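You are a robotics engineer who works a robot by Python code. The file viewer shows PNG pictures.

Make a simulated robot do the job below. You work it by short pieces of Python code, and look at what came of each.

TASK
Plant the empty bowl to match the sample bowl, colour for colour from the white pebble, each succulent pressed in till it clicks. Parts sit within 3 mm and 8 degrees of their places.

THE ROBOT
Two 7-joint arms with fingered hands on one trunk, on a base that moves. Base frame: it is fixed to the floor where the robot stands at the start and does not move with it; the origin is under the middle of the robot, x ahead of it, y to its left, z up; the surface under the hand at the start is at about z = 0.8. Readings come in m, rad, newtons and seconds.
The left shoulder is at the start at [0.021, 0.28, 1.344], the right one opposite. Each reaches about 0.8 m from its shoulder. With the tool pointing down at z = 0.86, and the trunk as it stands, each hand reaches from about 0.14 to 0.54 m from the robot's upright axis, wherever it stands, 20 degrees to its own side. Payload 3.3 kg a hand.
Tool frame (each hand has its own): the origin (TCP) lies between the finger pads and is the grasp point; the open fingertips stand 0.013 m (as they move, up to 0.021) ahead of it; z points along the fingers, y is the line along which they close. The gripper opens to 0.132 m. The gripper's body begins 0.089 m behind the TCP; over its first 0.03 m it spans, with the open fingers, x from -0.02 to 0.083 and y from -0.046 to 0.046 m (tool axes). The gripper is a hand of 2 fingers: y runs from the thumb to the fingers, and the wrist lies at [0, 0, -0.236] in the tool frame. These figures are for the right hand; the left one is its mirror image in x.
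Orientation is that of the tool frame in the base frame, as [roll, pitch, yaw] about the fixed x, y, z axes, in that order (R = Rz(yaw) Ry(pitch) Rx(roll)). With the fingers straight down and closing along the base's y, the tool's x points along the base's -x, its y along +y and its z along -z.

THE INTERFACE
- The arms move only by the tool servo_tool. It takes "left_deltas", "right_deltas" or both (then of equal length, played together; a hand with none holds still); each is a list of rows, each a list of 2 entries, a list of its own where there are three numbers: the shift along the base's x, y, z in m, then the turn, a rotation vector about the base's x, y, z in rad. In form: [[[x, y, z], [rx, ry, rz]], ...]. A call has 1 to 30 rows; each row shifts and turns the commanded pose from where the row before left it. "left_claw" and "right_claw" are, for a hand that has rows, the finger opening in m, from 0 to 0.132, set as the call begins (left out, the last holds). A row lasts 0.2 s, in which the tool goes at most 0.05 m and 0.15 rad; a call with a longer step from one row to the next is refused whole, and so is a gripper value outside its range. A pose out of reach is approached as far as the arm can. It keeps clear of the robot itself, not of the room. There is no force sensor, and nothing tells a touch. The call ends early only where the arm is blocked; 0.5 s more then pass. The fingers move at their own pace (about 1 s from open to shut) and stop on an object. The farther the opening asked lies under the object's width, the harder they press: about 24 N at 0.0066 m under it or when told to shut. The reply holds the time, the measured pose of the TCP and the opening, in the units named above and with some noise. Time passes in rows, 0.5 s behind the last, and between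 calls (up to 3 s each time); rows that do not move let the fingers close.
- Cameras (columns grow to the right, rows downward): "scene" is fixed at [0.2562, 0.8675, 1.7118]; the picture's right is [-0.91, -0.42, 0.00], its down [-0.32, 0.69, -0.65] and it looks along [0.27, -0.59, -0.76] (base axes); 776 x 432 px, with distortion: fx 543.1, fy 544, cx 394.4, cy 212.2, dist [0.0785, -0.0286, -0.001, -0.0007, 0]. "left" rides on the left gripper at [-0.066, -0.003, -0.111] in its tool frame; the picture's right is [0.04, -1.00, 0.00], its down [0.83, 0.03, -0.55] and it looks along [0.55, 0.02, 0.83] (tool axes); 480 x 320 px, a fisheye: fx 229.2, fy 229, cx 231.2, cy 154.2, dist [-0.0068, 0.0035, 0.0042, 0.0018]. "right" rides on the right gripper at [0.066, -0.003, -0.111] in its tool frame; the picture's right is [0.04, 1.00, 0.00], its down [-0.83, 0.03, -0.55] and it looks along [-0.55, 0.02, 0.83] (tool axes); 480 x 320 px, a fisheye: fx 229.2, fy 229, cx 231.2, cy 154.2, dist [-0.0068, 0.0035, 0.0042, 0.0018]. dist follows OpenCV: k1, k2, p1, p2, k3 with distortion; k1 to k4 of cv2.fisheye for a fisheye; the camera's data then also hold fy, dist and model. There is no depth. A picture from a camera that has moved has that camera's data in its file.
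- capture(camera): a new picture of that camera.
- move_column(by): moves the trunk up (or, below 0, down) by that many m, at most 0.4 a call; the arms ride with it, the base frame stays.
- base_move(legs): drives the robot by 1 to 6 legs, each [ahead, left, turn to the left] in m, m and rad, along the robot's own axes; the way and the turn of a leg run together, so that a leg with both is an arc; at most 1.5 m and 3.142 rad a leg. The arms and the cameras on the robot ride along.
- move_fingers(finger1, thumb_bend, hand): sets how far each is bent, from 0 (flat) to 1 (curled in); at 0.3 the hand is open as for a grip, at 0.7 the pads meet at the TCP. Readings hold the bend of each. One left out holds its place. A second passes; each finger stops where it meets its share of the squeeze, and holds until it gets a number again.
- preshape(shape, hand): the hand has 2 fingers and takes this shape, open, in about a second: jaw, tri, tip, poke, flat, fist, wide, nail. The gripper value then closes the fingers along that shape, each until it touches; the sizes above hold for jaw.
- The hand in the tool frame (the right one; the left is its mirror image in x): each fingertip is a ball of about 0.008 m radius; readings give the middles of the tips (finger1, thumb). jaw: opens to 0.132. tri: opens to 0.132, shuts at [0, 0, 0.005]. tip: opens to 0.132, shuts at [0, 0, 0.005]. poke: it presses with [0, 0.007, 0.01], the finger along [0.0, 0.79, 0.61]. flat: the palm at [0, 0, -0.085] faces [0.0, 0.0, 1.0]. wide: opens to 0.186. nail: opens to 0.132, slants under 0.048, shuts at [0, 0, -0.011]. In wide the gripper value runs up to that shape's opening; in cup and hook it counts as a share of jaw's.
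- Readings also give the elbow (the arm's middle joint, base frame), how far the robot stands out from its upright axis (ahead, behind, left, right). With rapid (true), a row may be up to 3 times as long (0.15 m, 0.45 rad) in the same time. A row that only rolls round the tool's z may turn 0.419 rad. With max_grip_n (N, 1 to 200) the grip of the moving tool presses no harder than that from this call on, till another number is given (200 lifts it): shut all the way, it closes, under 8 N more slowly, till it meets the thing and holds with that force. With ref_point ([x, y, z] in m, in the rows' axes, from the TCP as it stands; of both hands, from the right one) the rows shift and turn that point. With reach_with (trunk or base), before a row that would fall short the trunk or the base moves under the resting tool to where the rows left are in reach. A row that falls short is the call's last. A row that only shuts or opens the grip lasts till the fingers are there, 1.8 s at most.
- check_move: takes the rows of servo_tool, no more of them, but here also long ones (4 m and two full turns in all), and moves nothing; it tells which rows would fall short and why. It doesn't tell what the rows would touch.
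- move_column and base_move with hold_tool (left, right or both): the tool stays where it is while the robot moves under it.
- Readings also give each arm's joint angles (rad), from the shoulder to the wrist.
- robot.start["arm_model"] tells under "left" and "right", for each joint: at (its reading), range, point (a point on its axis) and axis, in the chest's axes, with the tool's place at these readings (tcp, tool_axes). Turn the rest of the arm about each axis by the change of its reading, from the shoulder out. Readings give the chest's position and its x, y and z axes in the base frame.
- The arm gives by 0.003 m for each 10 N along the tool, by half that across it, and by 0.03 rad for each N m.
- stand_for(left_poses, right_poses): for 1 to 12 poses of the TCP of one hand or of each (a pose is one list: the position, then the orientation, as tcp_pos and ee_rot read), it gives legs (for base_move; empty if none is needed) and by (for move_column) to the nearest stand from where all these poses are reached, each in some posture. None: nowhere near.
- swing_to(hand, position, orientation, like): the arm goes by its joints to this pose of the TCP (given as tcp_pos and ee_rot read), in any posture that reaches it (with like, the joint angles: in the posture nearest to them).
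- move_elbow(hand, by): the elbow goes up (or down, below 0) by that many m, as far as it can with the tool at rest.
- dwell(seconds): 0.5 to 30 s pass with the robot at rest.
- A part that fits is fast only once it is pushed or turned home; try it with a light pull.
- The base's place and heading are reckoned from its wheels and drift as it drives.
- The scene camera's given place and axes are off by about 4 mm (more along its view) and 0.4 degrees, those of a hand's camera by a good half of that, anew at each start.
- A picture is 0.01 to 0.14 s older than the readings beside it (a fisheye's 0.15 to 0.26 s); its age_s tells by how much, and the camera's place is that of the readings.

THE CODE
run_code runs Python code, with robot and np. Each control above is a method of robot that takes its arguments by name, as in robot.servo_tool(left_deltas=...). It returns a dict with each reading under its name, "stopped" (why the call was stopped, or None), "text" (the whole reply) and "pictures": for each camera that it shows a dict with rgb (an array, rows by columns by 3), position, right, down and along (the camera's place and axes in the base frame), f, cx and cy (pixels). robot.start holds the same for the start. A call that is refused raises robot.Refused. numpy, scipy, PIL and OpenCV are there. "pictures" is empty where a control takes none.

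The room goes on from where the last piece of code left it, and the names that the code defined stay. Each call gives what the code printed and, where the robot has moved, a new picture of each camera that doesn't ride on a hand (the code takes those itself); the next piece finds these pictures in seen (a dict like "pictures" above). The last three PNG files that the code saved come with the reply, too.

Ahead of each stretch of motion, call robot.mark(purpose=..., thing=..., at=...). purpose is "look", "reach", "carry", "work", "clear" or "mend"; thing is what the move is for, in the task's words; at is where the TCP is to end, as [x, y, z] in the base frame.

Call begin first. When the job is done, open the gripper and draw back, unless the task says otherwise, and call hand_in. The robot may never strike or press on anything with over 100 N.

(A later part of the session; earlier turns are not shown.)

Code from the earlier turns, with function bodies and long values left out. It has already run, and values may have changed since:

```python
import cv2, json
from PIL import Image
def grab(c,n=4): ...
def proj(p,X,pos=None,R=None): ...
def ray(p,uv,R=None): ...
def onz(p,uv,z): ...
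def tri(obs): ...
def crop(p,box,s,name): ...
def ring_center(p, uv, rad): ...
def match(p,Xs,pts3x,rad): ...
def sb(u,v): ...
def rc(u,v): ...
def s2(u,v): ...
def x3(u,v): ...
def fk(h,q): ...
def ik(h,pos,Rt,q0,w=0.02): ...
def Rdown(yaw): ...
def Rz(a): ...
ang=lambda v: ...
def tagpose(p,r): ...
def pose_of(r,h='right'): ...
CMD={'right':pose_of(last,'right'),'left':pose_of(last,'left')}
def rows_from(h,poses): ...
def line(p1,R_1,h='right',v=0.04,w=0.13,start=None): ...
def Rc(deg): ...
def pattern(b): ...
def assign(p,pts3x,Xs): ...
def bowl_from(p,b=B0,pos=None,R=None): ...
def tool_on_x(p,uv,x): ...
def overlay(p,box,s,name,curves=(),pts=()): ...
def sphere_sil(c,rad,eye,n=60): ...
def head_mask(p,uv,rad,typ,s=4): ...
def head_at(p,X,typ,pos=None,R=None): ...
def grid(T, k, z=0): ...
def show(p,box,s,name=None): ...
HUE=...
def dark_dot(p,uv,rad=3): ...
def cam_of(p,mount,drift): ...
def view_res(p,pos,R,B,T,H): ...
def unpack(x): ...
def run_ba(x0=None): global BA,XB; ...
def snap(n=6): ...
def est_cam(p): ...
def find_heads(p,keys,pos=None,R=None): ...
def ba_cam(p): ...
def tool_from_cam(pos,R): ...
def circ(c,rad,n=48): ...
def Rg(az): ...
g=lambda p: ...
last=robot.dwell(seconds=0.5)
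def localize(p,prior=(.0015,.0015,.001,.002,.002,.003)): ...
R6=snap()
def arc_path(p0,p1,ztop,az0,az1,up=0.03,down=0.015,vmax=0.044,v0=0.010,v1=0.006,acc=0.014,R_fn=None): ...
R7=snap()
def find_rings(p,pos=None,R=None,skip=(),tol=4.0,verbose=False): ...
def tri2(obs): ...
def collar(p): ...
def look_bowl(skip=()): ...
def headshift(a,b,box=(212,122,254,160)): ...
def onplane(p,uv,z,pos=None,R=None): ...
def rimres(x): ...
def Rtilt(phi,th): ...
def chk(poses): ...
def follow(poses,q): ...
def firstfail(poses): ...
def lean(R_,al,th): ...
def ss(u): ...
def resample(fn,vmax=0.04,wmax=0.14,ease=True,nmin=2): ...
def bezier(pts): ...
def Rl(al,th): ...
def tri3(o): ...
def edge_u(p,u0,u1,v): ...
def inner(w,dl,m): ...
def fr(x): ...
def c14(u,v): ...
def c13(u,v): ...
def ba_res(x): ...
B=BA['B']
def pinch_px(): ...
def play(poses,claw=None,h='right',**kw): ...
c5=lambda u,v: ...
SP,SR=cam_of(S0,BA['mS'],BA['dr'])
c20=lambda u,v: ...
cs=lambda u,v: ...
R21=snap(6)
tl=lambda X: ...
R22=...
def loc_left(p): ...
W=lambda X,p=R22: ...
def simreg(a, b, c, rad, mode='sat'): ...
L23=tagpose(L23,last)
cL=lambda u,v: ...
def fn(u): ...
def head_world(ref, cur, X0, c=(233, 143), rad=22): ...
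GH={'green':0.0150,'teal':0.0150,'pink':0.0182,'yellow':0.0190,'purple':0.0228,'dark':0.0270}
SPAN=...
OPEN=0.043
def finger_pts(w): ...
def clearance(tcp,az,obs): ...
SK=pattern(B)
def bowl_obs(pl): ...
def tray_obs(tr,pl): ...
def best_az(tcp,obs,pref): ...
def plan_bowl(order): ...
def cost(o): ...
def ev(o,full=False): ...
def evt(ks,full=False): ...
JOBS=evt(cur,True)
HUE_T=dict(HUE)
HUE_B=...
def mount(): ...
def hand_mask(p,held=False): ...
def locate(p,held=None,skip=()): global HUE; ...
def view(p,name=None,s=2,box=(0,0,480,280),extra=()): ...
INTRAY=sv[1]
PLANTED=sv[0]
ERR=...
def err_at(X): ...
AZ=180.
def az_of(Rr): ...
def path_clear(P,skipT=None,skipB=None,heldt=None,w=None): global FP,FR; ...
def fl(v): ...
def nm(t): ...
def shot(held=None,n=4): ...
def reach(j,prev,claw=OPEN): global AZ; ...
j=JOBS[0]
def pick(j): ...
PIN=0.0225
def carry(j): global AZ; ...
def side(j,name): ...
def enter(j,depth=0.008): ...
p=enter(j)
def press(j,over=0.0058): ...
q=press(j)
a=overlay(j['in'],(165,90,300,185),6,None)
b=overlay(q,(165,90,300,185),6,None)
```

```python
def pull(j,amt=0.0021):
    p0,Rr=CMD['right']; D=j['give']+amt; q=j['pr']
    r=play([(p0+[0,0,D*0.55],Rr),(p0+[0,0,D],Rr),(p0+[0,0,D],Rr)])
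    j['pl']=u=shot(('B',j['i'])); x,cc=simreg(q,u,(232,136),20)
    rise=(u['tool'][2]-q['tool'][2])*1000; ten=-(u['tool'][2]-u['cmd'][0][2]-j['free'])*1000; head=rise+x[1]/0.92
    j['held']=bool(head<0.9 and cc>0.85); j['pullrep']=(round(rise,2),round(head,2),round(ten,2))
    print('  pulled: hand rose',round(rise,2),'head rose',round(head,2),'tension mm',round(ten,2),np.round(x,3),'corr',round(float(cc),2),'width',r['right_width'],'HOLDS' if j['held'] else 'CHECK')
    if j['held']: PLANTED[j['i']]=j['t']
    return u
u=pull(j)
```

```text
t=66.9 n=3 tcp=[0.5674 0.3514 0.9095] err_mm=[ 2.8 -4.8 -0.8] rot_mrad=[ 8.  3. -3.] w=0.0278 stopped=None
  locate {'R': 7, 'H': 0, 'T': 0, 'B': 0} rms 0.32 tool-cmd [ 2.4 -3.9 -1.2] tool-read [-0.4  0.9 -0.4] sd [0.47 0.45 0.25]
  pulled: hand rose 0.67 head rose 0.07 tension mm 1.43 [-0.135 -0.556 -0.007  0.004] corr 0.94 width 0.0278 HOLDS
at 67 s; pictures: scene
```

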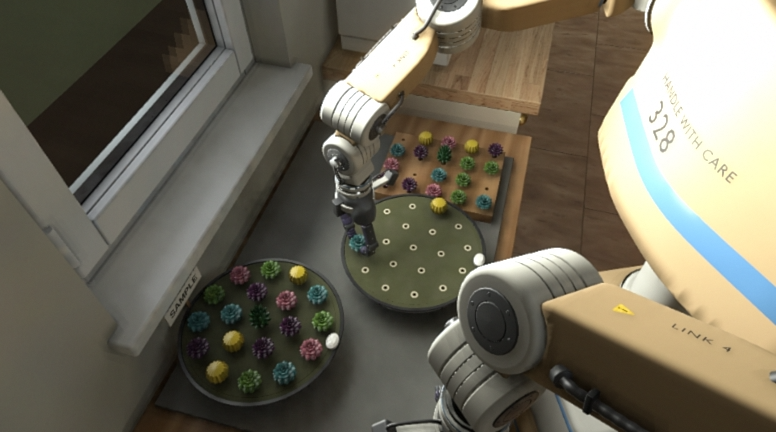

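```python
def fetch(n):
    j=JOBS[n]; print('JOB',n,j['t'],j['k'],'->',j['i'])
    reach(j,JOBS[n-1]['i']); pick(j)
    assert 0.026<j['w']<0.033 and np.hypot(*j['hold'][:2])<0.0028 and abs(j['hold'][2]-GH[j['t']]-0.005)<0.0028,'grasp odd'
    carry(j); return j
j=fetch(1)
a=view(j['grasp'],None,3,(100,40,380,240));b=view(j['over'],None,3,(100,40,380,240));Image.fromarray(np.hstack([a,b])).save('a.png'); side(j,'b.png')
```

```text
JOB 1 purple (3, 1) -> 14
reach rows 12 clearance (np.float64(7.4), 0)
t=67.9 n=1 tcp=[0.567  0.3507 0.911 ] err_mm=[ 2.4 -5.5  0.7] rot_mrad=[ 8.  3. -3.] w=0.0437 stopped=None
t=71.3 n=13 tcp=[0.5734 0.0365 0.8817] err_mm=[ 0.2 -4.   1.9] rot_mrad=[10.  5. -2.] w=0.0432 stopped=None
  locate {'R': 0, 'H': 2, 'T': 9, 'B': 0} rms 0.76 tool-cmd [ 1.3 -5.1  1.6] tool-read [ 1.1 -1.1 -0.3] sd [0.71 0.61 0.33]
  hover off target [-0.3 -0.1 17.6] target seen True
t=72.2 n=3 tcp=[0.5756 0.0369 0.8632] err_mm=[ 2.1 -3.7  1. ] rot_mrad=[ 7.  7. -2.] w=0.0432 stopped=None
t=73.3 n=1 tcp=[0.576  0.0368 0.8636] err_mm=[ 2.5 -3.8  1.4] rot_mrad=[ 9.  4. -2.] w=0.0283 stopped=None
  locate {'R': 0, 'H': 2, 'T': 5, 'B': 0} rms 0.81 tool-cmd [ 1.4 -3.8  2.1] tool-read [-1.1 -0.   0.7] sd [0.77 0.61 0.31]
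  collar in tool [ 1.2 -0.  28.3] width 0.0283 [[0.0003, 0.022, 0.0055], [-0.0003, -0.0211, 0.0036]]
carry rows 14 clearance (np.float64(8.5), 13)
t=77.2 n=15 tcp=[0.5334 0.3935 0.9517] err_mm=[ 1.6 -4.2  0.3] rot_mrad=[ 8.  6. -1.] w=0.0283 stopped=None
  locate {'R': 6, 'H': 0, 'T': 0, 'B': 1} rms 0.28 tool-cmd [ 1.  -2.6  1.2] tool-read [-0.5  1.6  0.9] sd [0.63 0.67 0.38]
  head shift in hand [-0.806  0.245 -0.063 -0.047] corr 0.54 width 0.0283 | tip-sock [ 0.4  1.3 12.8] ring seen False
at 77 s; pictures: scene, a.png, b.png
```

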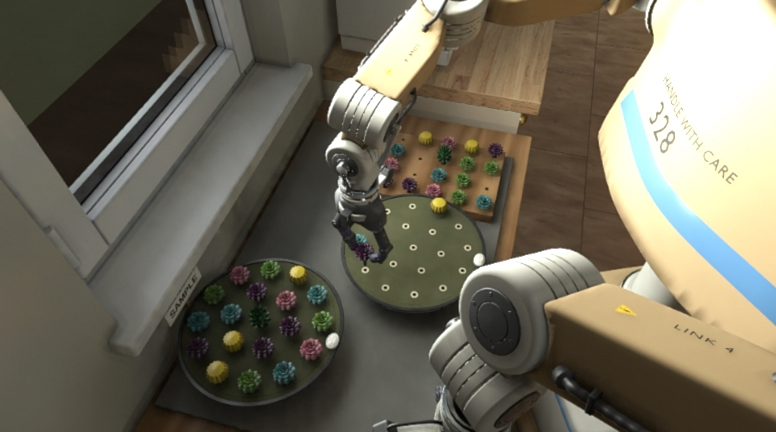

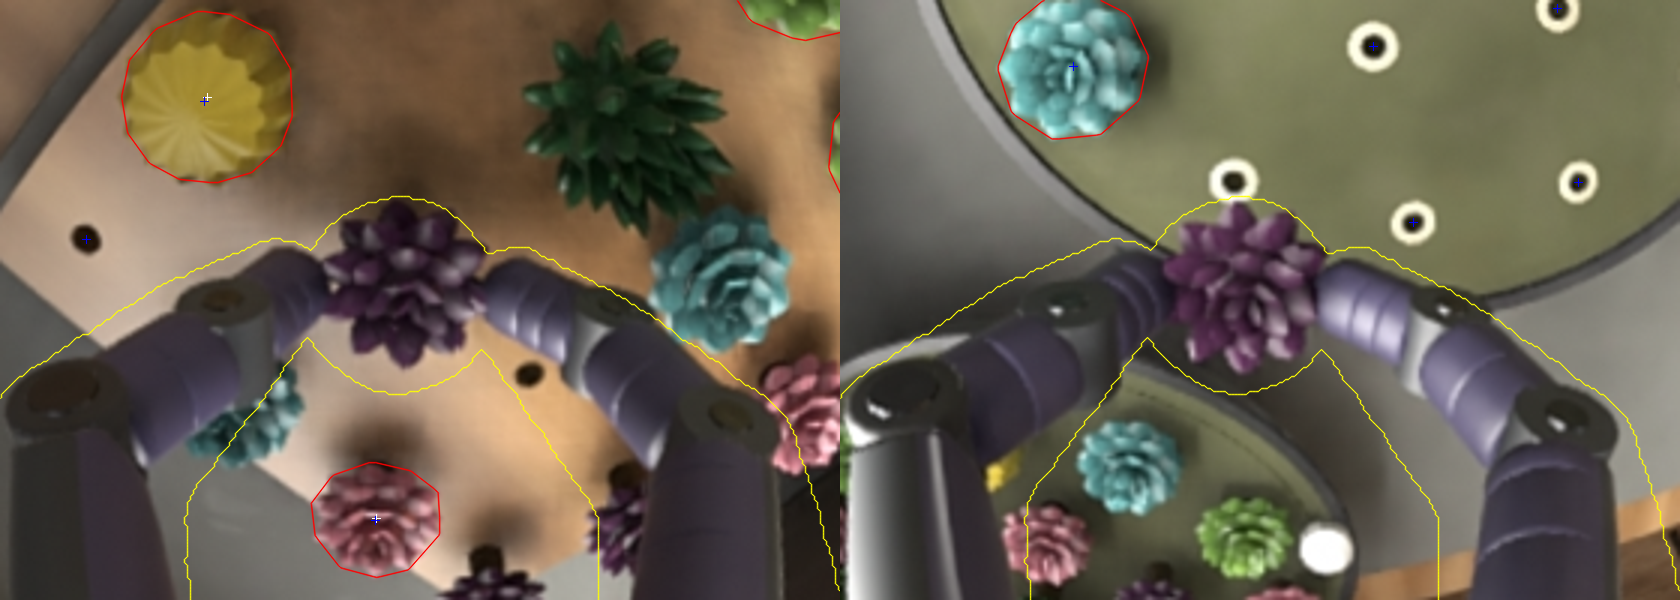

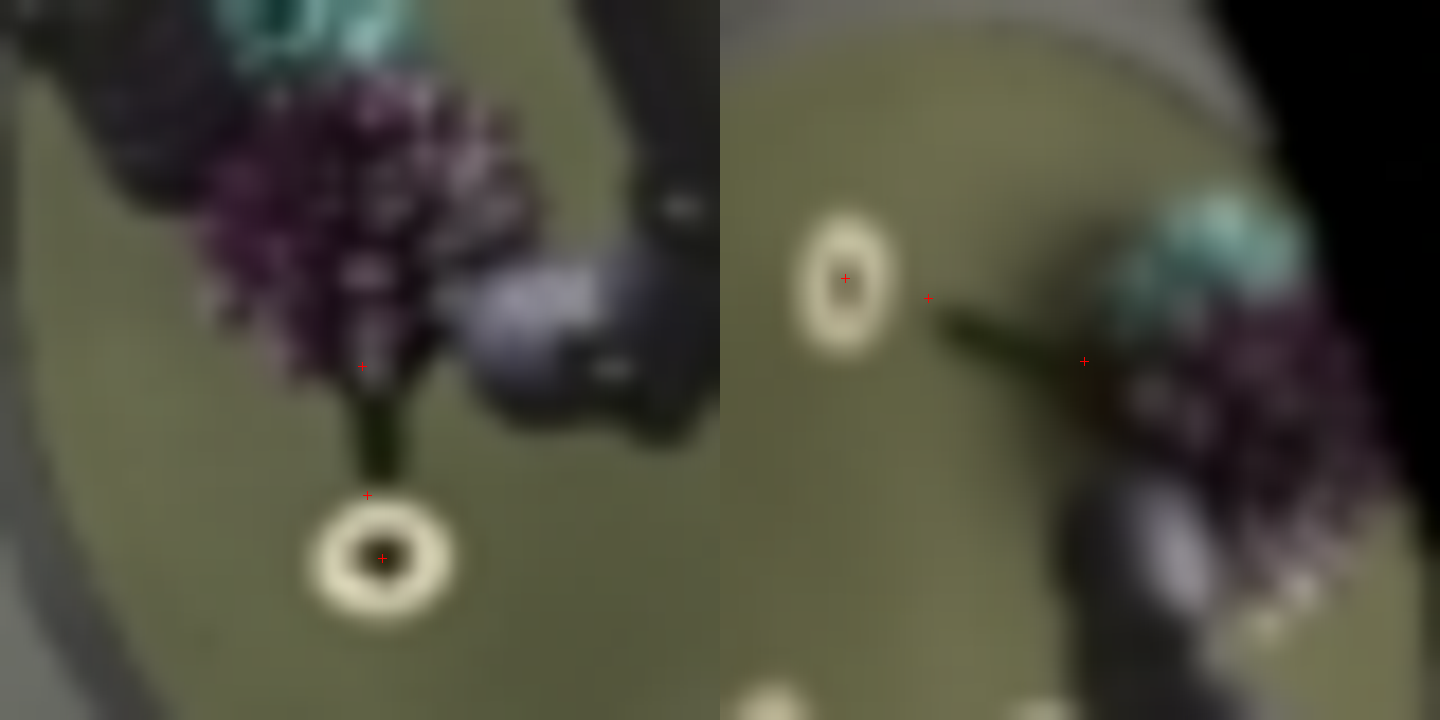

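```python
def chroma(p,t):
    f=cv2.GaussianBlur(p['f32'],(0,0),0.5)+4; r_,g_,b_=np.log(f[...,0]),np.log(f[...,1]),np.log(f[...,2])
    return {'purple':b_-g_,'pink':b_+r_-2*g_,'teal':g_-r_,'green':2*g_-r_-b_,'dark':g_-r_,'yellow':g_-b_}[t]
def sil(p,t,where):
    global HUE
    HUE=HUE_T if where=='T' else HUE_B
    return head_mask(p,np.array([232.5,135.]),24,t)
def fingers_shift(a,b):
    out=[]
    for box in [(158,128,192,152),(283,130,317,156)]:
        def G(p):
            g=np.log(p['f32'].mean(2)+8).astype(np.float32); gx,gy=cv2.Sobel(g,cv2.CV_32F,1,0),cv2.Sobel(g,cv2.CV_32F,0,1); return np.sqrt(np.hypot(gx,gy))
        T=G(a)[box[1]:box[3],box[0]:box[2]]; m=5; C=cv2.matchTemplate(G(b)[box[1]-m:box[3]+m,box[0]-m:box[2]+m],T,cv2.TM_CCOEFF_NORMED)
        jj,ii=np.unravel_index(np.argmax(C),C.shape); out.append((ii-m,jj-m,round(float(C.max()),2)))
    return out
def edgereg(a,b,c=(232.5,136),rad=30,ry=None):
    # lighting-robust shift of the head: unsigned gradient orientation match over colour channels
    def G(p):
        f=np.log(p['f32'][90:185,185:280]+10).astype(np.float32); f=cv2.resize(f,None,fx=3,fy=3,interpolation=cv2.INTER_CUBIC); f=cv2.GaussianBlur(f,(0,0),1.2)
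        gx=cv2.Sobel(f,cv2.CV_32F,1,0); gy=cv2.Sobel(f,cv2.CV_32F,0,1)
        z=((gx+1j*gy)**2).sum(2); m=np.abs(z); return z/(m+np.percentile(m,60))
    A,B_=G(a),G(b); yy,xx=np.mgrid[:285,:285]; X=(xx+.5)/3-.5+185-c[0]; Y=(yy+.5)/3-.5+90-c[1]
    M=(np.hypot(X,Y)<rad)&(np.abs(X)<23); A=A*M; m=15; C=np.zeros((2*m+1,2*m+1))
    for dy in range(-m,m+1):
        for dx in range(-m,m+1):
            S=np.roll(B_,(-dy,-dx),(0,1))[M]; C[dy+m,dx+m]=(A[M]*S.conj()).real.sum()/np.sqrt((np.abs(A[M])**2).sum()*(np.abs(S)**2).sum())
    jj,ii=np.unravel_index(np.argmax(C),C.shape); jj=np.clip(jj,1,2*m-1);ii=np.clip(ii,1,2*m-1); sub=lambda a,b,c:0.5*(a-c)/(a-2*b+c)
    return np.array([ii-m+sub(*C[jj,ii-1:ii+2]),jj-m+sub(*C[jj-1:jj+2,ii])])/3,round(float(C.max()),2)
print(edgereg(R6,R7),edgereg(R21,R22),edgereg(JOBS[0]['grasp'],JOBS[0]['over']),edgereg(j['grasp'],j['over']),edgereg(JOBS[0]['pr'],JOBS[0]['pl']),edgereg(JOBS[0]['in'],JOBS[0]['pr']),sep='\n')
print(fingers_shift(j['grasp'],j['over']))
ax=lambda p,X:[(proj(p,np.array([X+[0,0,z] for z in (0,.01,.02,.03)]),p['pos'],p['Rw']),(255,255,0))]
g=j['grasp'];o=j['over']
a=overlay(g,(195,100,270,175),11,None,[],ax(g,grid(BA['T'],j['k'])));b=overlay(o,(195,100,270,175),11,None,[],ax(o,o['tool']+o['toolR']@j['hold']));Image.fromarray(np.hstack([a,b])).save('a.png')
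```

```text
(array([-0.0127, -0.0185]), 0.59)
(array([ 0.1296, -0.213 ]), 0.37)
(array([0.2193, 0.9349]), 0.49)
(array([-0.2476,  0.5436]), 0.31)
(array([-0.0324, -0.4365]), 0.78)
(array([-0.107 ,  0.5887]), 0.69)
[(np.int64(1), np.int64(1), 0.47), (np.int64(-1), np.int64(0), 0.61)]
at 77 s; pictures: a.png
```

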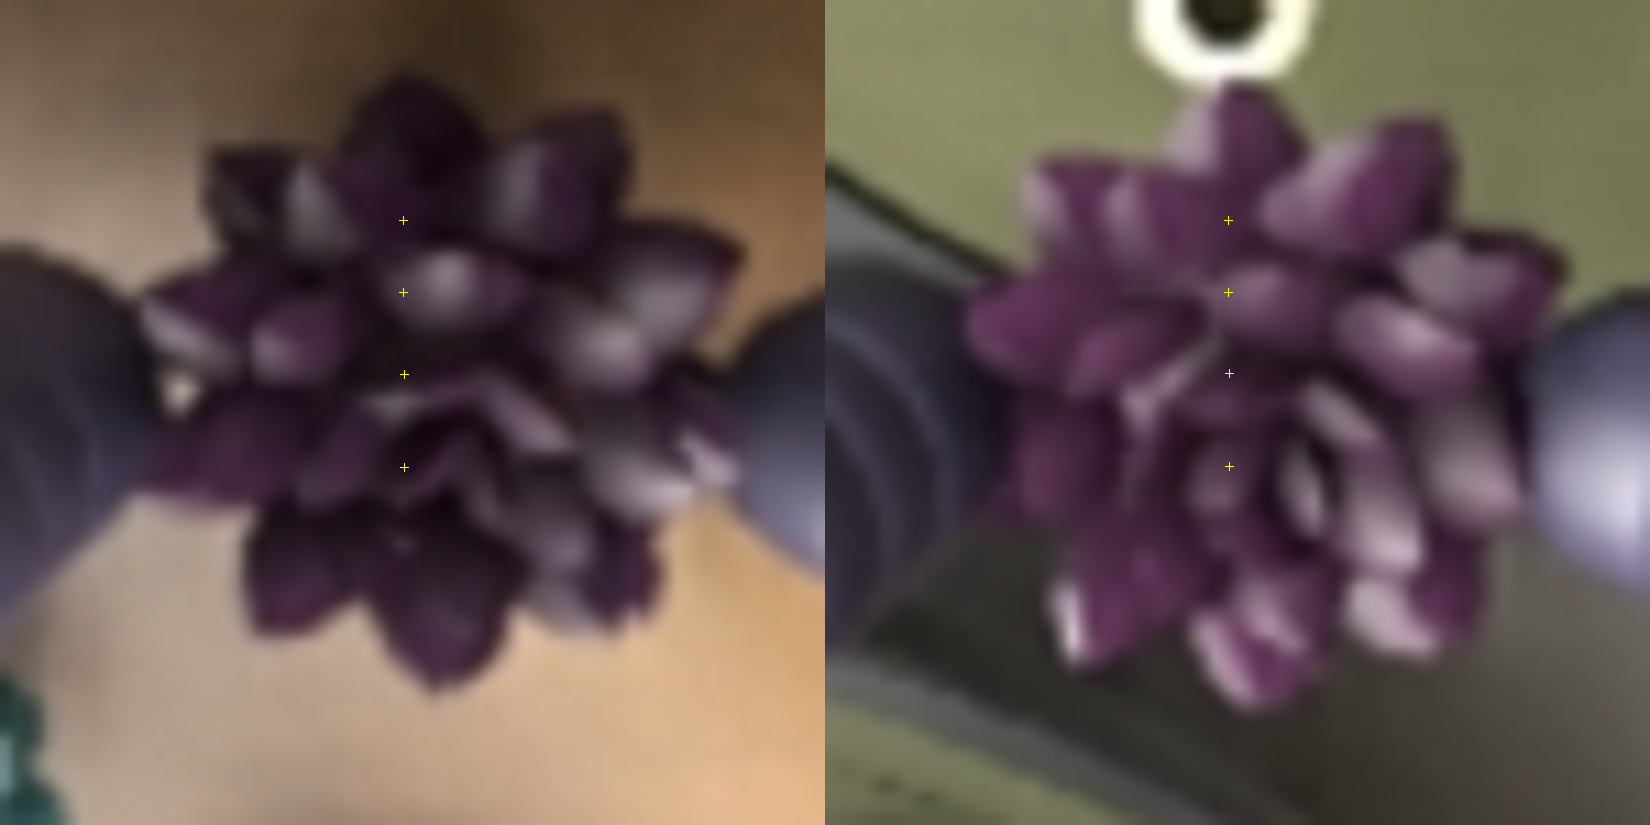

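```python
def head_y(p,t,where):
    # side offset of the held head in the tool frame, from its top and bottom outline
    o=sil(p,t,where); Tm,Rm=mount()
    d=ray(p,o['c'],Rm)[0]; X=Tm+d*(0.005-Tm[2])/d[2]
    return X[1],o
for q,t,wh in [(R6,'yellow','T'),(R7,'yellow','B'),(JOBS[0]['grasp'],'teal','T'),(JOBS[0]['over'],'teal','B'),(j['grasp'],'purple','T'),(j['over'],'purple','B')]:
    y,o=head_y(q,t,wh); print(t,wh,round(y*1000,2),np.round(o['c'],1),round(o['r'],1))
SETT=[(np.array([0.569,0.345,0]),np.array([1.8,-4.1,0.3])/1000),(np.array([0.464,0.208,0]),np.array([1.2,-4.5,0.3])/1000),(np.array([0.492,0.36,0]),np.array([0.8,-4.2,0.8])/1000)]
def sett_at(X):
    w=np.array([1/(0.05**2+np.sum((X[:2]-a[:2])**2))**2 for a,_ in SETT]); return (w[:,None]*np.array([e for _,e in SETT])).sum(0)/w.sum()
def aim(j):
    p=j['over']; yh=np.mean([head_y(j['grasp'],j['t'],'T')[0],head_y(p,j['t'],'B')[0]])
    tip=j['hold']+PIN*j['ax']; tip[1]+=0.65*np.clip(yh-j['hold'][1],-0.002,0.002); j['tipT']=tip
    e=p['tool']+p['toolR']@tip-SK[j['i']]; dr=0.4*np.clip(sett_at(p['tool'])-(p['tool']-p['cmd'][0]),-0.0016,0.0016); dr[2]=0
    j['e']=e+dr; print('  head y',round(yh*1000,1),'tip-sock',np.round(e*1000,1),'expected drift',np.round(dr*1000,1))
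def plant(j):
    enter(j); assert j['ok_in'],'slipped on entry'
    SETT.append((j['in']['tool'],j['in']['tool']-j['in']['cmd'][0]))
    press(j); assert 0.0022<j['give']<0.0055 and j['pslip']<2.5,'press odd'
    pull(j,0.0024); assert j['held'],'not fast'
aim(j); plant(j)
ims=[overlay(j[k],(175,90,290,185),4,None) for k in ('over','in','pr','pl')];Image.fromarray(np.hstack(ims)).save('b.png')
```

```text
yellow T 1.16 [233.1 138.2] 28.7
yellow B 1.04 [232.9 138.4] 28.8
teal T 0.07 [231.5 133.7] 28.1
teal B 0.15 [231.6 135.5] 29.0
purple T 0.55 [232.3 134.9] 30.5
purple B -0.1 [231.1 136.6] 31.0
  head y 0.2 tip-sock [-0.2  1.3 12.8] expected drift [ 0.1 -0.6  0. ]
t=78.3 n=5 tcp=[0.5338 0.3916 0.9308] err_mm=[ 1.9 -5.5  0.1] rot_mrad=[6. 6. 0.] w=0.0283 stopped=None
  locate {'R': 5, 'H': 0, 'T': 0, 'B': 1} rms 0.25 tool-cmd [ 1.6 -4.5  1.9] tool-read [-0.2  1.   1.8] sd [0.56 0.58 0.37]
  entered: tip-sock [ 0.5 -1.3 -7.3] head shift [ 0.001 -0.198  0.003  0.001] corr 0.99 width 0.0283
t=79.5 n=6 tcp=[0.5343 0.3929 0.9159] err_mm=[ 2.7 -5.1  6.3] rot_mrad=[10.  3. -1.] w=0.0286 stopped=None
  locate {'R': 4, 'H': 0, 'T': 0, 'B': 1} rms 0.19 tool-cmd [ 2.7 -4.2  5.4] tool-read [-0.   0.9 -0.9] sd [0.53 0.55 0.39]
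  pressed: give mm 3.5 slip mm 0.8 collar mm -1.5 [-0.494  0.771  0.008  0.016] corr 0.94 width 0.0286
t=80.3 n=3 tcp=[0.5346 0.3931 0.9151] err_mm=[ 3.  -4.9 -0.4] rot_mrad=[ 8.  6. -1.] w=0.0284 stopped=None
  locate {'R': 5, 'H': 0, 'T': 0, 'B': 1} rms 0.21 tool-cmd [ 2.6 -4.3  0.4] tool-read [-0.4  0.6  0.8] sd [0.54 0.5  0.36]
  pulled: hand rose 0.9 head rose 0.32 tension mm 1.5 [-0.166 -0.53  -0.008 -0.008] corr 0.97 width 0.0284 HOLDS
at 80 s; pictures: scene, b.png
```

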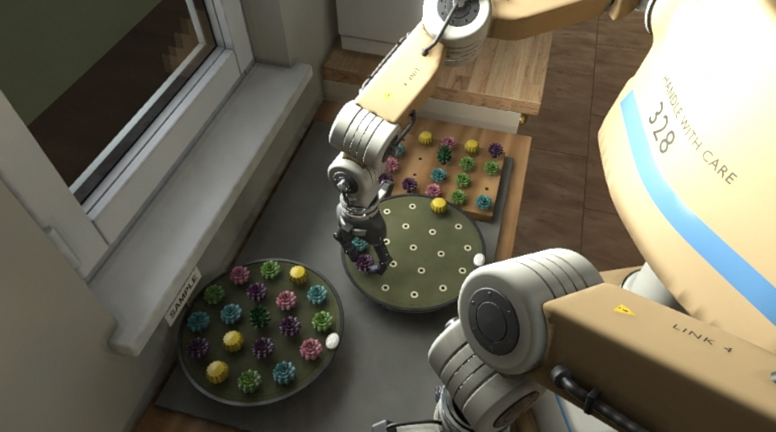

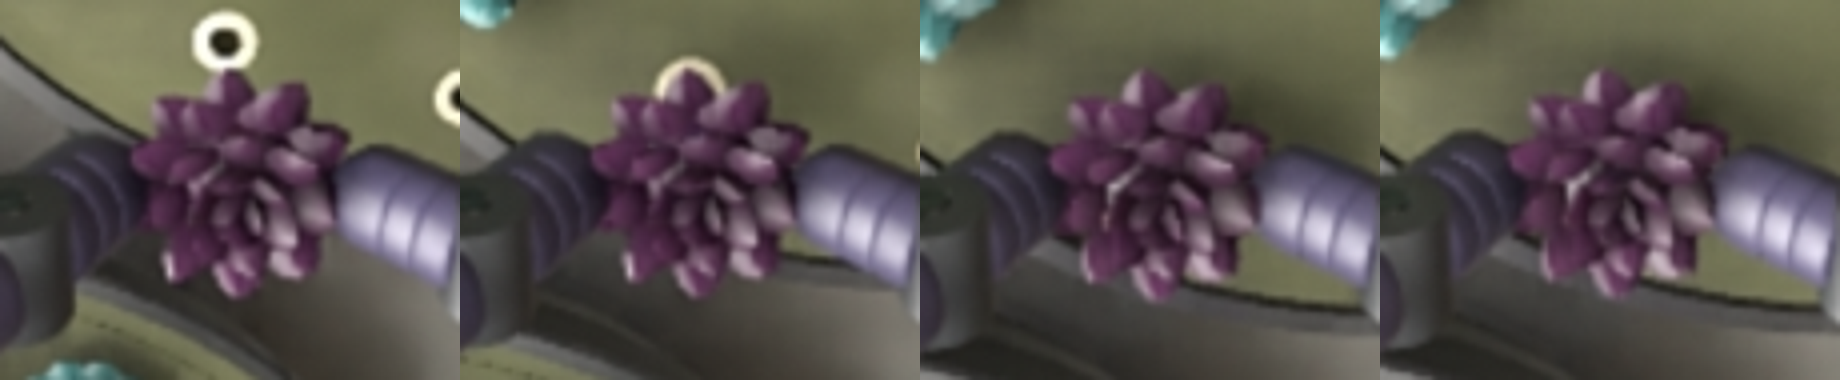

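```python
def sil(p,t,where):
    global HUE
    HUE=dict(HUE_T if where=='T' else HUE_B); HUE['purple']=(292,358,.10); HUE['pink']=(318,372,.15)
    return head_mask(p,np.array([232.5,135.]),24,t)
for q,t,wh in [(j['grasp'],'purple','T'),(j['over'],'purple','B'),(j['in'],'purple','B')]:
    y,o=head_y(q,t,wh); print(t,wh,round(y*1000,2),np.round(o['c'],1),round(o['r'],1))
TS_=[(np.array([0.567,0.083,0]),np.array([1.6,-4.0,1.3])/1000),(np.array([0.575,0.036,0]),np.array([1.4,-3.8,1.6])/1000),(np.array([0.406,0.06,0]),np.array([0.7,-3.4,0.8])/1000)]
def idw(L,X):
    w=np.array([1/(0.05**2+np.sum((X[:2]-a[:2])**2))**2 for a,_ in L]); return (w[:,None]*np.array([e for _,e in L])).sum(0)/w.sum()
def err_at(X): return idw(SETT+TS_,X)
def reach(j,prev,claw=OPEN):
    global AZ
    k,t=j['k'],j['t']; hole=grid(BA['T'],k); Rr=Rg(j['azp'])
    j['g']=hole+[0,0,GH[t]+0.005]-0.0011*Rr[:,1]
    hov=j['g']+[0,0,SPAN[t][1]-GH[t]+0.006]; p0,R_0=CMD['right']
    P=arc_path(p0,hov-err_at(hov),0.956,AZ,j['azp'],up=0.028,down=0.04,v1=0.004,acc=0.013)
    cl=path_clear(P,skipT=k,skipB=prev); print('reach rows',len(P),'clearance',cl); assert cl[0]>2.5
    ff=firstfail(P); assert ff[0] is None, ff
    robot.mark(purpose='clear',thing=nm(PLANTED[prev]),at=fl(p0))
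    play([CMD['right']],claw=claw)
    robot.mark(purpose='reach',thing=nm(t),at=fl(j['g']))
    play(P+[P[-1]]); AZ=j['azp']
    j['hov']=p=shot()
    print('  hover off target',np.round((p['tool']-j['g'])*1000,1),'target seen',any(o[0]==('T',k) for o in p['obs']))
    return p
def pick(j):
    k,t=j['k'],j['t']; p=j['hov']; p0,Rr=CMD['right']
    dr=0.6*np.clip(idw(TS_,p['tool'])-(p['tool']-p0),-0.002,0.002)
    d=j['g']-p['tool']-dr; assert np.linalg.norm(d[:2])<0.006
    play([(p0+np.r_[d[:2],d[2]*u],Rr) for u in (0.3,0.72,1)])
    r=play([CMD['right']]*2,claw=0.0,max_grip_n=24)
    j['grasp']=p=shot(('T',k)); hole=grid(BA['T'],k); TS_.append((p['tool'],p['tool']-p['cmd'][0]))
    j['hold']=(hole-p['tool'])@p['toolR']; j['ax']=np.array([0,0,-1.])@p['toolR']; j['w']=r['right_width']
    print('  collar in tool',np.round(j['hold']*1000,1),'width',j['w'],r['right_fingertips'])
    return p
def carry(j):
    global AZ
    k,t,i=j['k'],j['t'],j['i']; sock=SK[i]; Rr=Rg(j['az']); p0,_=CMD['right']
    j['yh']=head_y(j['grasp'],t,'T')[0]; h=j['hold'].copy(); h[1]+=0.65*np.clip(j['yh']-h[1],-0.002,0.002)
    hov=sock+[0,0,PIN+0.012]-Rc(j['az'])@h
    ztop=B[2]+0.033+0.010+j['hold'][2]+PIN
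    P=arc_path(p0,hov-sett_at(hov),ztop,AZ,j['az'],up=0.042,down=0.014,v0=0.006,v1=0.003,acc=0.013)
    cl=path_clear(P,skipT=k,heldt=t,w=0.032); print('carry rows',len(P),'clearance',cl); assert cl[0]>2.5
    ff=firstfail(P+[(P[-1][0]-[0,0,0.043],Rr)]); assert ff[0] is None, ff
    robot.mark(purpose='carry',thing=nm(t),at=fl(hov-[0,0,PIN+0.012]))
    r=play(P+[P[-1]]); AZ=j['az']; del INTRAY[k]
    j['over']=p=shot(('B',i))
    x,cc=edgereg(j['grasp'],p); j['slip']=x
    print('  head shift in hand',np.round(x,2),'corr',cc,'width',r['right_width'])
    j['ok_carry']=np.hypot(*x)<2.0 and cc>0.2 and abs(r['right_width']-j['w'])<0.0012
    return p
def aim(j):
    p=j['over']; ys=[j['yh'],head_y(p,j['t'],'B')[0]]; yh=np.mean(ys)
    tip=j['hold']+PIN*j['ax']; tip[1]+=0.65*np.clip(yh-j['hold'][1],-0.002,0.002); j['tipT']=tip
    e=p['tool']+p['toolR']@tip-SK[j['i']]; dr=0.65*np.clip(sett_at(p['tool'])-(p['tool']-p['cmd'][0]),-0.002,0.002); dr[2]=0
    j['e']=e+dr; print('  head y',np.round(np.array(ys)*1000,1),'tip-sock',np.round(e*1000,1),'expected drift',np.round(dr*1000,1))
def report(j):
    a=view(j['hov'],None,2);b=view(j['over'],None,2);Image.fromarray(np.hstack([a,b])).save('a.png')
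    ims=[overlay(j[k],(175,90,290,185),3,None) for k in ('grasp','over','in','pr','pl') if k in j];Image.fromarray(np.hstack(ims)).save('b.png')
def cycle(n):
    j=JOBS[n]
    try:
        fetch(n); assert j['ok_carry'],'moved in hand'; aim(j); plant(j)
    finally:
        if 'over' in j: report(j)
cycle(2)
```

```text
purple T 0.02 [231.4 134.2] 28.9
purple B 1.32 [233.5 136.1] 28.5
purple B 1.35 [233.6 136. ] 28.5
JOB 2 yellow (3, 0) -> 15
reach rows 15 clearance (np.float64(10.5), 0)
t=81.3 n=1 tcp=[0.5339 0.3936 0.9156] err_mm=[ 2.3 -4.4  0.1] rot_mrad=[ 6.  8. -1.] w=0.0445 stopped=None
t=85.7 n=16 tcp=[ 0.584  -0.0172  0.877 ] err_mm=[ 1.9 -4.7  0.5] rot_mrad=[ 8. -0.  2.] w=0.0446 stopped=None
  locate {'R': 0, 'H': 2, 'T': 7, 'B': 0} rms 0.93 tool-cmd [ 1.  -5.3  0.8] tool-read [-0.9 -0.7  0.3] sd [0.75 0.77 0.44]
  hover off target [-0.4 -1.5 17.3] target seen True
t=86.6 n=3 tcp=[ 0.5828 -0.0161  0.859 ] err_mm=[ 0.5 -4.2  0.2] rot_mrad=[ 8. -0.  2.] w=0.0446 stopped=None
t=88.0 n=2 tcp=[ 0.5829 -0.0162  0.859 ] err_mm=[ 0.6 -4.3  0.2] rot_mrad=[ 8. -0.  2.] w=0.0308 stopped=None
  locate {'R': 0, 'H': 1, 'T': 4, 'B': 0} rms 0.47 tool-cmd [ 0.9 -5.   1.1] tool-read [ 0.3 -0.8  0.8] sd [0.73 0.63 0.47]
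  collar in tool [-0.5  1.4 23.8] width 0.0308 [[-0.0002, 0.0213, 0.0043], [-0.0005, -0.0213, 0.0038]]
carry rows 16 clearance (np.float64(7.8), 15)
t=91.7 n=17 tcp=[0.4829 0.4104 0.9466] err_mm=[ 0.7 -3.4  0.5] rot_mrad=[ 5. -4.  6.] w=0.0308 stopped=None
  locate {'R': 9, 'H': 0, 'T': 0, 'B': 0} rms 0.37 tool-cmd [-0.1 -3.3  1.2] tool-read [-0.8  0.1  0.8] sd [0.51 0.61 0.32]
  head shift in hand [0.06 0.26] corr 0.61 width 0.0308
  head y [1.7 2. ] tip-sock [-1.2  1.1 12. ] expected drift [ 0.9 -0.7  0. ]
t=93.6 n=5 tcp=[0.484  0.4081 0.9275] err_mm=[ 1.4 -5.2  1.3] rot_mrad=[ 6. -3.  6.] w=0.0306 stopped=None
  locate {'R': 9, 'H': 0, 'T': 0, 'B': 0} rms 0.36 tool-cmd [ 0.8 -3.4  1.3] tool-read [-0.7  1.8 -0.1] sd [0.44 0.45 0.28]
  entered: tip-sock [ 0.   0.6 -8. ] head shift [0.009 0.062 0.002 0.001] corr 0.97 width 0.0306
t=94.8 n=6 tcp=[0.4839 0.4082 0.9108] err_mm=[ 1.3 -4.7  5. ] rot_mrad=[10. -3.  7.] w=0.0305 stopped=None
  locate {'R': 8, 'H': 0, 'T': 0, 'B': 0} rms 0.53 tool-cmd [ 0.6 -3.9  5.2] tool-read [-0.7  0.8  0.2] sd [0.4  0.47 0.26]
  pressed: give mm 4.0 slip mm 0.9 collar mm -1.0 [0.234 0.798 0.002 0.007] corr 0.94 width 0.0305
t=95.5 n=3 tcp=[0.4834 0.4084 0.9121] err_mm=[ 0.8 -4.5 -0.1] rot_mrad=[ 7. -2.  7.] w=0.0304 stopped=None
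  locate {'R': 8, 'H': 0, 'T': 0, 'B': 0} rms 0.5 tool-cmd [ 0.6 -4.  -0.3] tool-read [-0.2  0.5 -0.3] sd [0.41 0.47 0.26]
  pulled: hand rose 0.79 head rose 0.11 tension mm 1.61 [ 0.134 -0.623 -0.007 -0.005] corr 0.98 width 0.0304 HOLDS
at 96 s; pictures: scene, a.png, b.png
```

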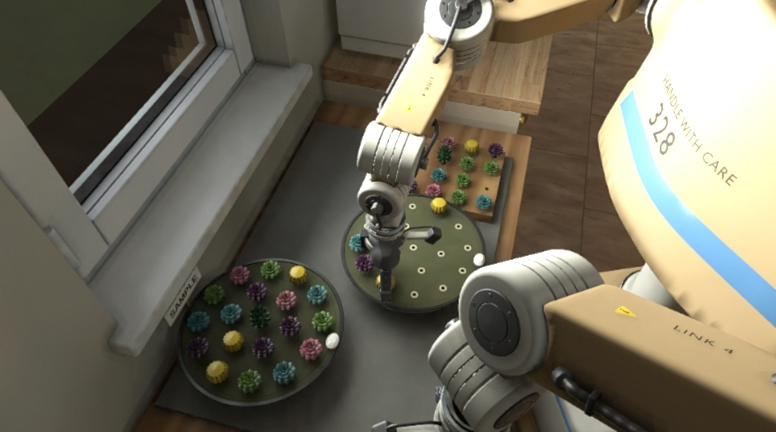

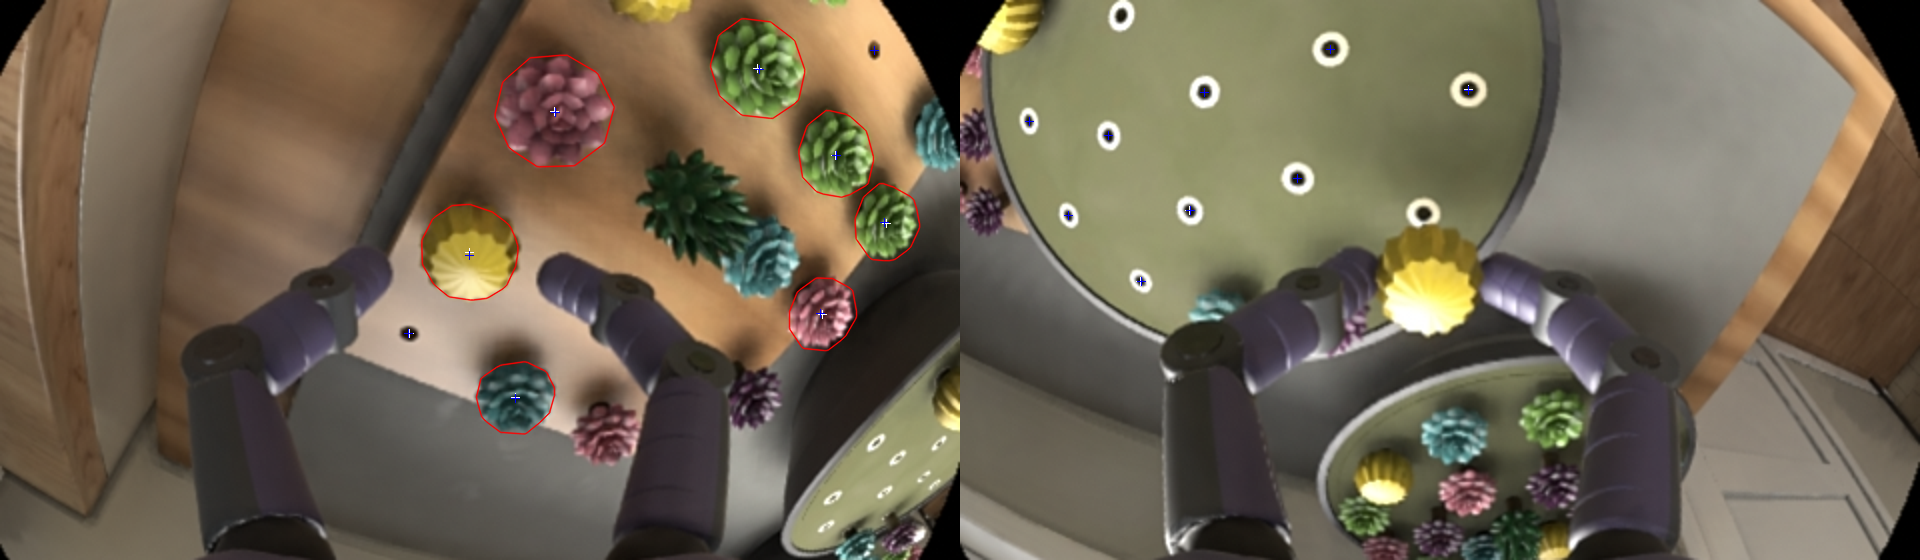

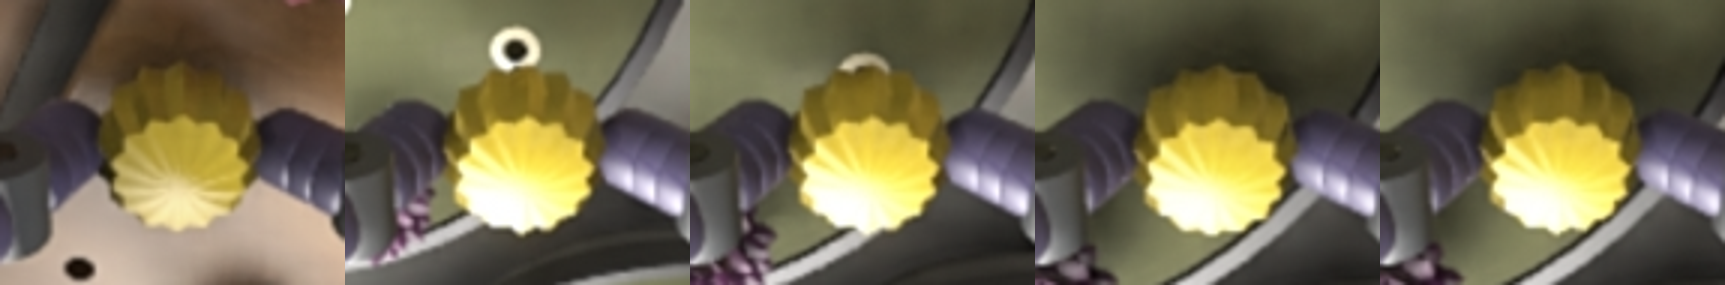

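```python
def aim(j):
    p=j['over']; ys=[j['yh'],head_y(p,j['t'],'B')[0]]; yh=ys[1] if j['t']=='purple' else np.mean(ys)
    if abs(ys[0]-ys[1])>0.002: yh=np.median([ys[0],ys[1],j['hold'][1]])
    tip=j['hold']+PIN*j['ax']; tip[1]+=0.65*np.clip(yh-j['hold'][1],-0.002,0.002); j['tipT']=tip
    e=p['tool']+p['toolR']@tip-SK[j['i']]; dr=0.6*np.clip(sett_at(p['tool'])-(p['tool']-p['cmd'][0]),-0.002,0.002); dr[2]=0
    j['e']=e+dr; print('  head y',np.round(np.array(ys)*1000,1),'tip-sock',np.round(e*1000,1),'expected drift',np.round(dr*1000,1))
cycle(3)
```

```text
JOB 3 green (1, 3) -> 16
reach rows 12 clearance (np.float64(10.0), 0)
t=96.5 n=1 tcp=[0.4837 0.4082 0.9129] err_mm=[ 1.1 -4.7  0.7] rot_mrad=[ 6. -3.  5.] w=0.0438 stopped=None
t=100.1 n=13 tcp=[0.452  0.1196 0.871 ] err_mm=[ 1.9 -4.3  0.7] rot_mrad=[12.  3. -6.] w=0.0443 stopped=None
  locate {'R': 1, 'H': 2, 'T': 5, 'B': 0} rms 0.59 tool-cmd [ 2.4 -4.3  1.5] tool-read [ 0.5 -0.   0.7] sd [0.55 0.68 0.42]
  hover off target [ 1.4 -0.4 15.7] target seen True
t=100.9 n=3 tcp=[0.4531 0.1193 0.8559] err_mm=[ 3.5 -4.6  1. ] rot_mrad=[ 9.  3. -6.] w=0.0443 stopped=None
t=102.3 n=2 tcp=[0.4531 0.1195 0.8562] err_mm=[ 3.5 -4.4  1.3] rot_mrad=[12.  3. -6.] w=0.0293 stopped=None
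  locate {'R': 0, 'H': 1, 'T': 3, 'B': 0} rms 0.81 tool-cmd [ 2.1 -4.   1.6] tool-read [-1.4  0.3  0.3] sd [0.71 0.71 0.59]
  collar in tool [ 0.4  1.6 20.5] width 0.0293 [[0.0002, 0.0212, 0.0046], [-0.0005, -0.022, 0.0053]]
carry rows 12 clearance (np.float64(8.5), 11)
t=105.9 n=13 tcp=[0.4335 0.4015 0.9437] err_mm=[ 2.2 -4.4  0.8] rot_mrad=[4. 3. 4.] w=0.0293 stopped=None
  locate {'R': 8, 'H': 0, 'T': 0, 'B': 1} rms 0.81 tool-cmd [ 1.5 -4.5  1.5] tool-read [-0.7 -0.1  0.7] sd [0.5  0.58 0.31]
  head shift in hand [0.04 0.16] corr 0.55 width 0.0293
  head y [0.6 0.3] tip-sock [ 0.7 -1.  12.3] expected drift [-0.4  0.4  0. ]
t=106.9 n=5 tcp=[0.4335 0.4017 0.9243] err_mm=[ 2.6 -4.7  1.8] rot_mrad=[3. 3. 6.] w=0.0293 stopped=None
  locate {'R': 8, 'H': 0, 'T': 0, 'B': 1} rms 0.91 tool-cmd [ 2.  -4.6  4.3] tool-read [-0.5  0.1  2.5] sd [0.44 0.51 0.28]
  entered: tip-sock [ 0.9 -0.6 -5.2] head shift [ 0.018  0.133  0.001 -0.001] corr 0.97 width 0.0293
t=108.2 n=6 tcp=[0.4309 0.4017 0.9073] err_mm=[ 0.6 -5.1  7.8] rot_mrad=[4. 3. 4.] w=0.0301 stopped=None
  locate {'R': 7, 'H': 0, 'T': 0, 'B': 0} rms 0.34 tool-cmd [ 1.7 -4.6  7.5] tool-read [ 1.2  0.5 -0.4] sd [0.4  0.5  0.25]
  pressed: give mm 3.2 slip mm 0.8 collar mm -1.9 [ 0.328  0.705  0.003 -0.001] corr 0.91 width 0.0301
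t=108.9 n=3 tcp=[0.4317 0.4023 0.9079] err_mm=[ 1.4 -4.5  2.9] rot_mrad=[3. 3. 4.] w=0.0299 stopped=None
  locate {'R': 7, 'H': 0, 'T': 0, 'B': 1} rms 1.1 tool-cmd [ 1.8 -4.6  2.5] tool-read [ 0.4 -0.1 -0.4] sd [0.41 0.5  0.26]
  pulled: hand rose 0.62 head rose 0.08 tension mm 1.78 [ 0.041 -0.492 -0.003 -0.005] corr 0.96 width 0.0299 HOLDS
at 109 s; pictures: scene, a.png, b.png
```

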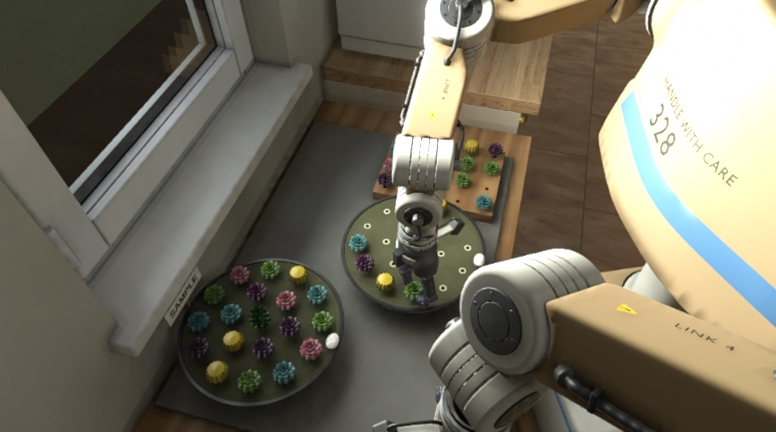

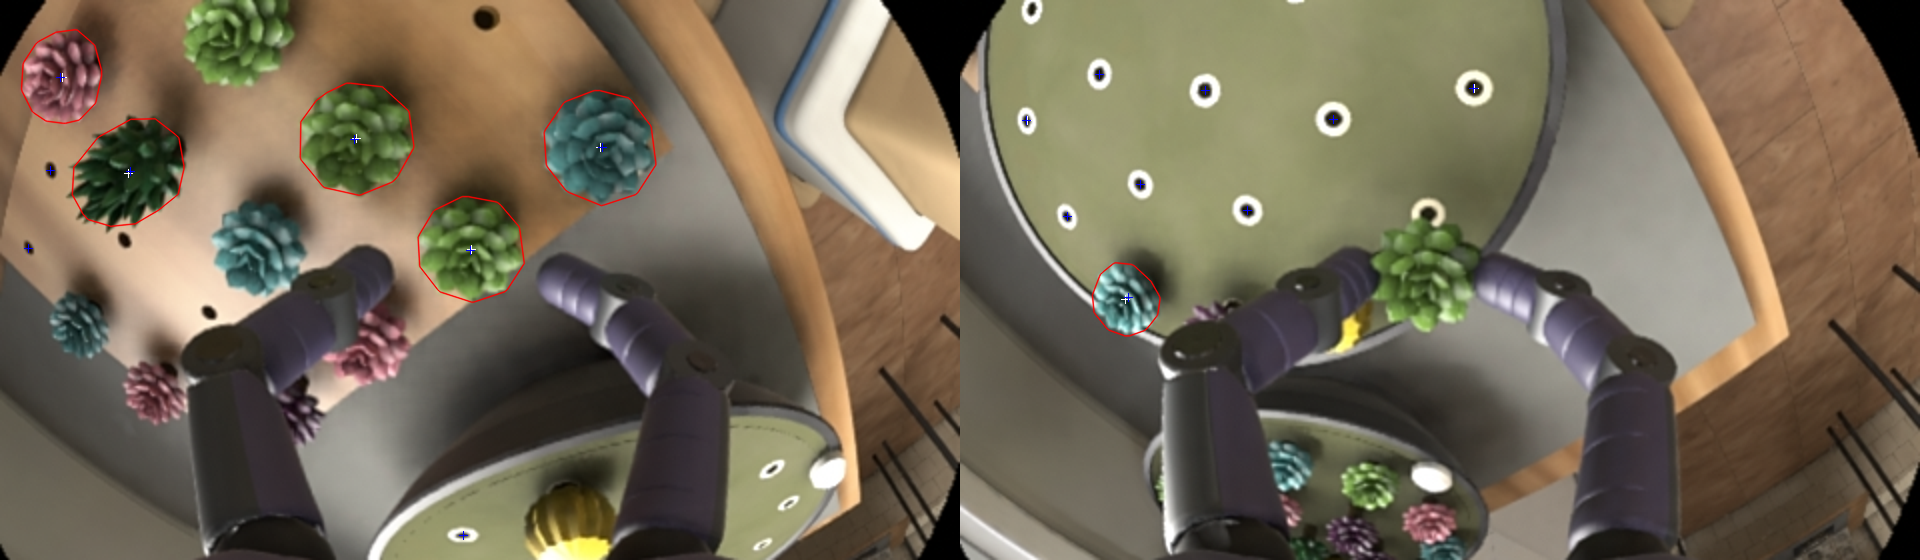

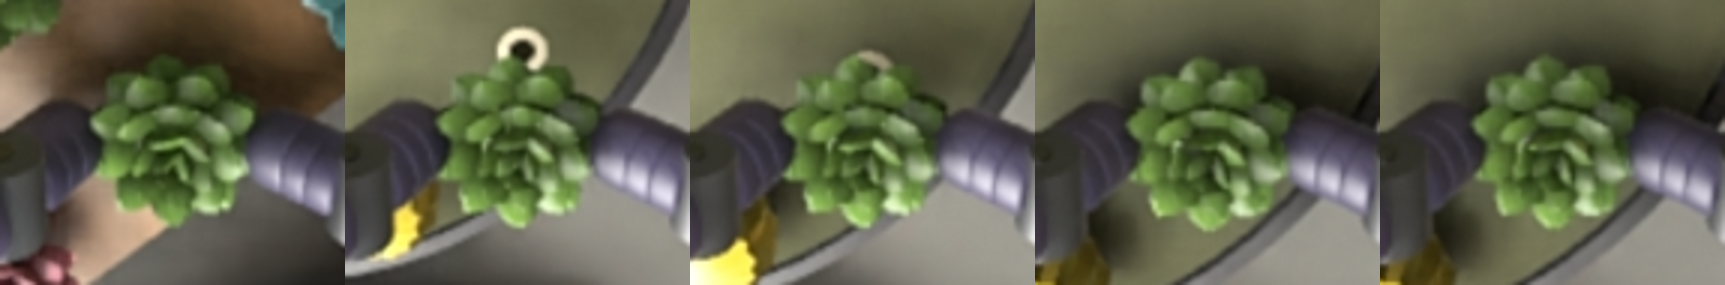

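```python
j=JOBS[3]; print(last['text'][380:1300])
for k in ('over','in','pr','pl'):
    p=j[k]; print(k,'cmd',p['cmd'][0][2].round(4),'vis',p['tool'][2].round(4),'read',p['tcp'][2],'camread',tool_from_cam(*est_cam(p))[0][2].round(4),p['age_s'])
for n in range(4):
    jj=JOBS[n]; print(n,[np.round(simreg(jj['over'],jj[k],(232,136),20)[0][1],2) for k in ('in','pr','pl')],[np.round(edgereg(jj['over'],jj[k])[0][1],2) for k in ('in','pr','pl')],[jj[k]['width'] for k in ('over','in','pr','pl')])
q=np.array(last['right_joint angles']); CH=np.array(last['chest position']); CA=np.array(last['chest axes']).T
print(CH+CA@fk('right',q)[0])
print(robot.check_move(right_deltas=[[[0,0,0],[0,0,0]]])['text'],CMD['right'][0])
```

```text
, 0.001, -2.178]
right_width: 0.0299
right_shape: jaw
right_bend: [0.62, 0.61]
right_fingertips: [[0.0002, 0.0212, 0.0046], [0.0005, -0.0211, 0.0043]]
right_joint angles: [1.478, 0.031, -2.016, 1.297, -1.114, 0.019, 0.937]
right_elbow: [0.4551, 0.221, 1.3048]
right joints allow a turn about the tool's z of: [2.269, -4.189]
trunk travel left (down, up): [-0.625, 0.136]
robot x, y, heading: [0.051, 0.258, 0.607]
stands out: [0.511, 0.296, 0.449, 0.342]
chest position: [0.0536, 0.2626, 1.342]
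chest axes: [[0.8212, 0.5706, -0.0068], [-0.5706, 0.8213, -0.0007], [0.0052, 0.0044, 1.0]]
over cmd 0.9429 vis 0.9444 read 0.9437 camread 0.9429 0.178
in cmd 0.9225 vis 0.9268 read 0.9243 camread 0.924 0.195
pr cmd 0.8995 vis 0.9069 read 0.9073 camread 0.9058 0.195
pl cmd 0.905 vis 0.9075 read 0.9079 camread 0.9076 0.195
0 [np.float64(-0.01), np.float64(0.68), np.float64(0.11)] [np.float64(-0.02), np.float64(0.56), np.float64(0.03)] [0.0278, 0.0278, 0.0279, 0.0278]
1 [np.float64(-0.2), np.float64(0.57), np.float64(0.02)] [np.float64(-0.14), np.float64(0.58), np.float64(-0.01)] [0.0283, 0.0283, 0.0286, 0.0284]
2 [np.float64(0.06), np.float64(0.89), np.float64(0.24)] [np.float64(0.01), np.float64(0.73), np.float64(0.11)] [0.0308, 0.0306, 0.0305, 0.0304]
3 [np.float64(0.13), np.float64(0.83), np.float64(0.3)] [np.float64(0.06), np.float64(0.85), np.float64(0.28)] [0.0293, 0.0293, 0.0301, 0.0299]
[0.4288 0.3974 0.9091]
every row is in reach
right fingertips at the last pose, as now bent (base frame): [[0.415, 0.414, 0.902], [0.449, 0.389, 0.902]] [0.4303 0.4068 0.905 ]
at 109 s; pictures: scene
```

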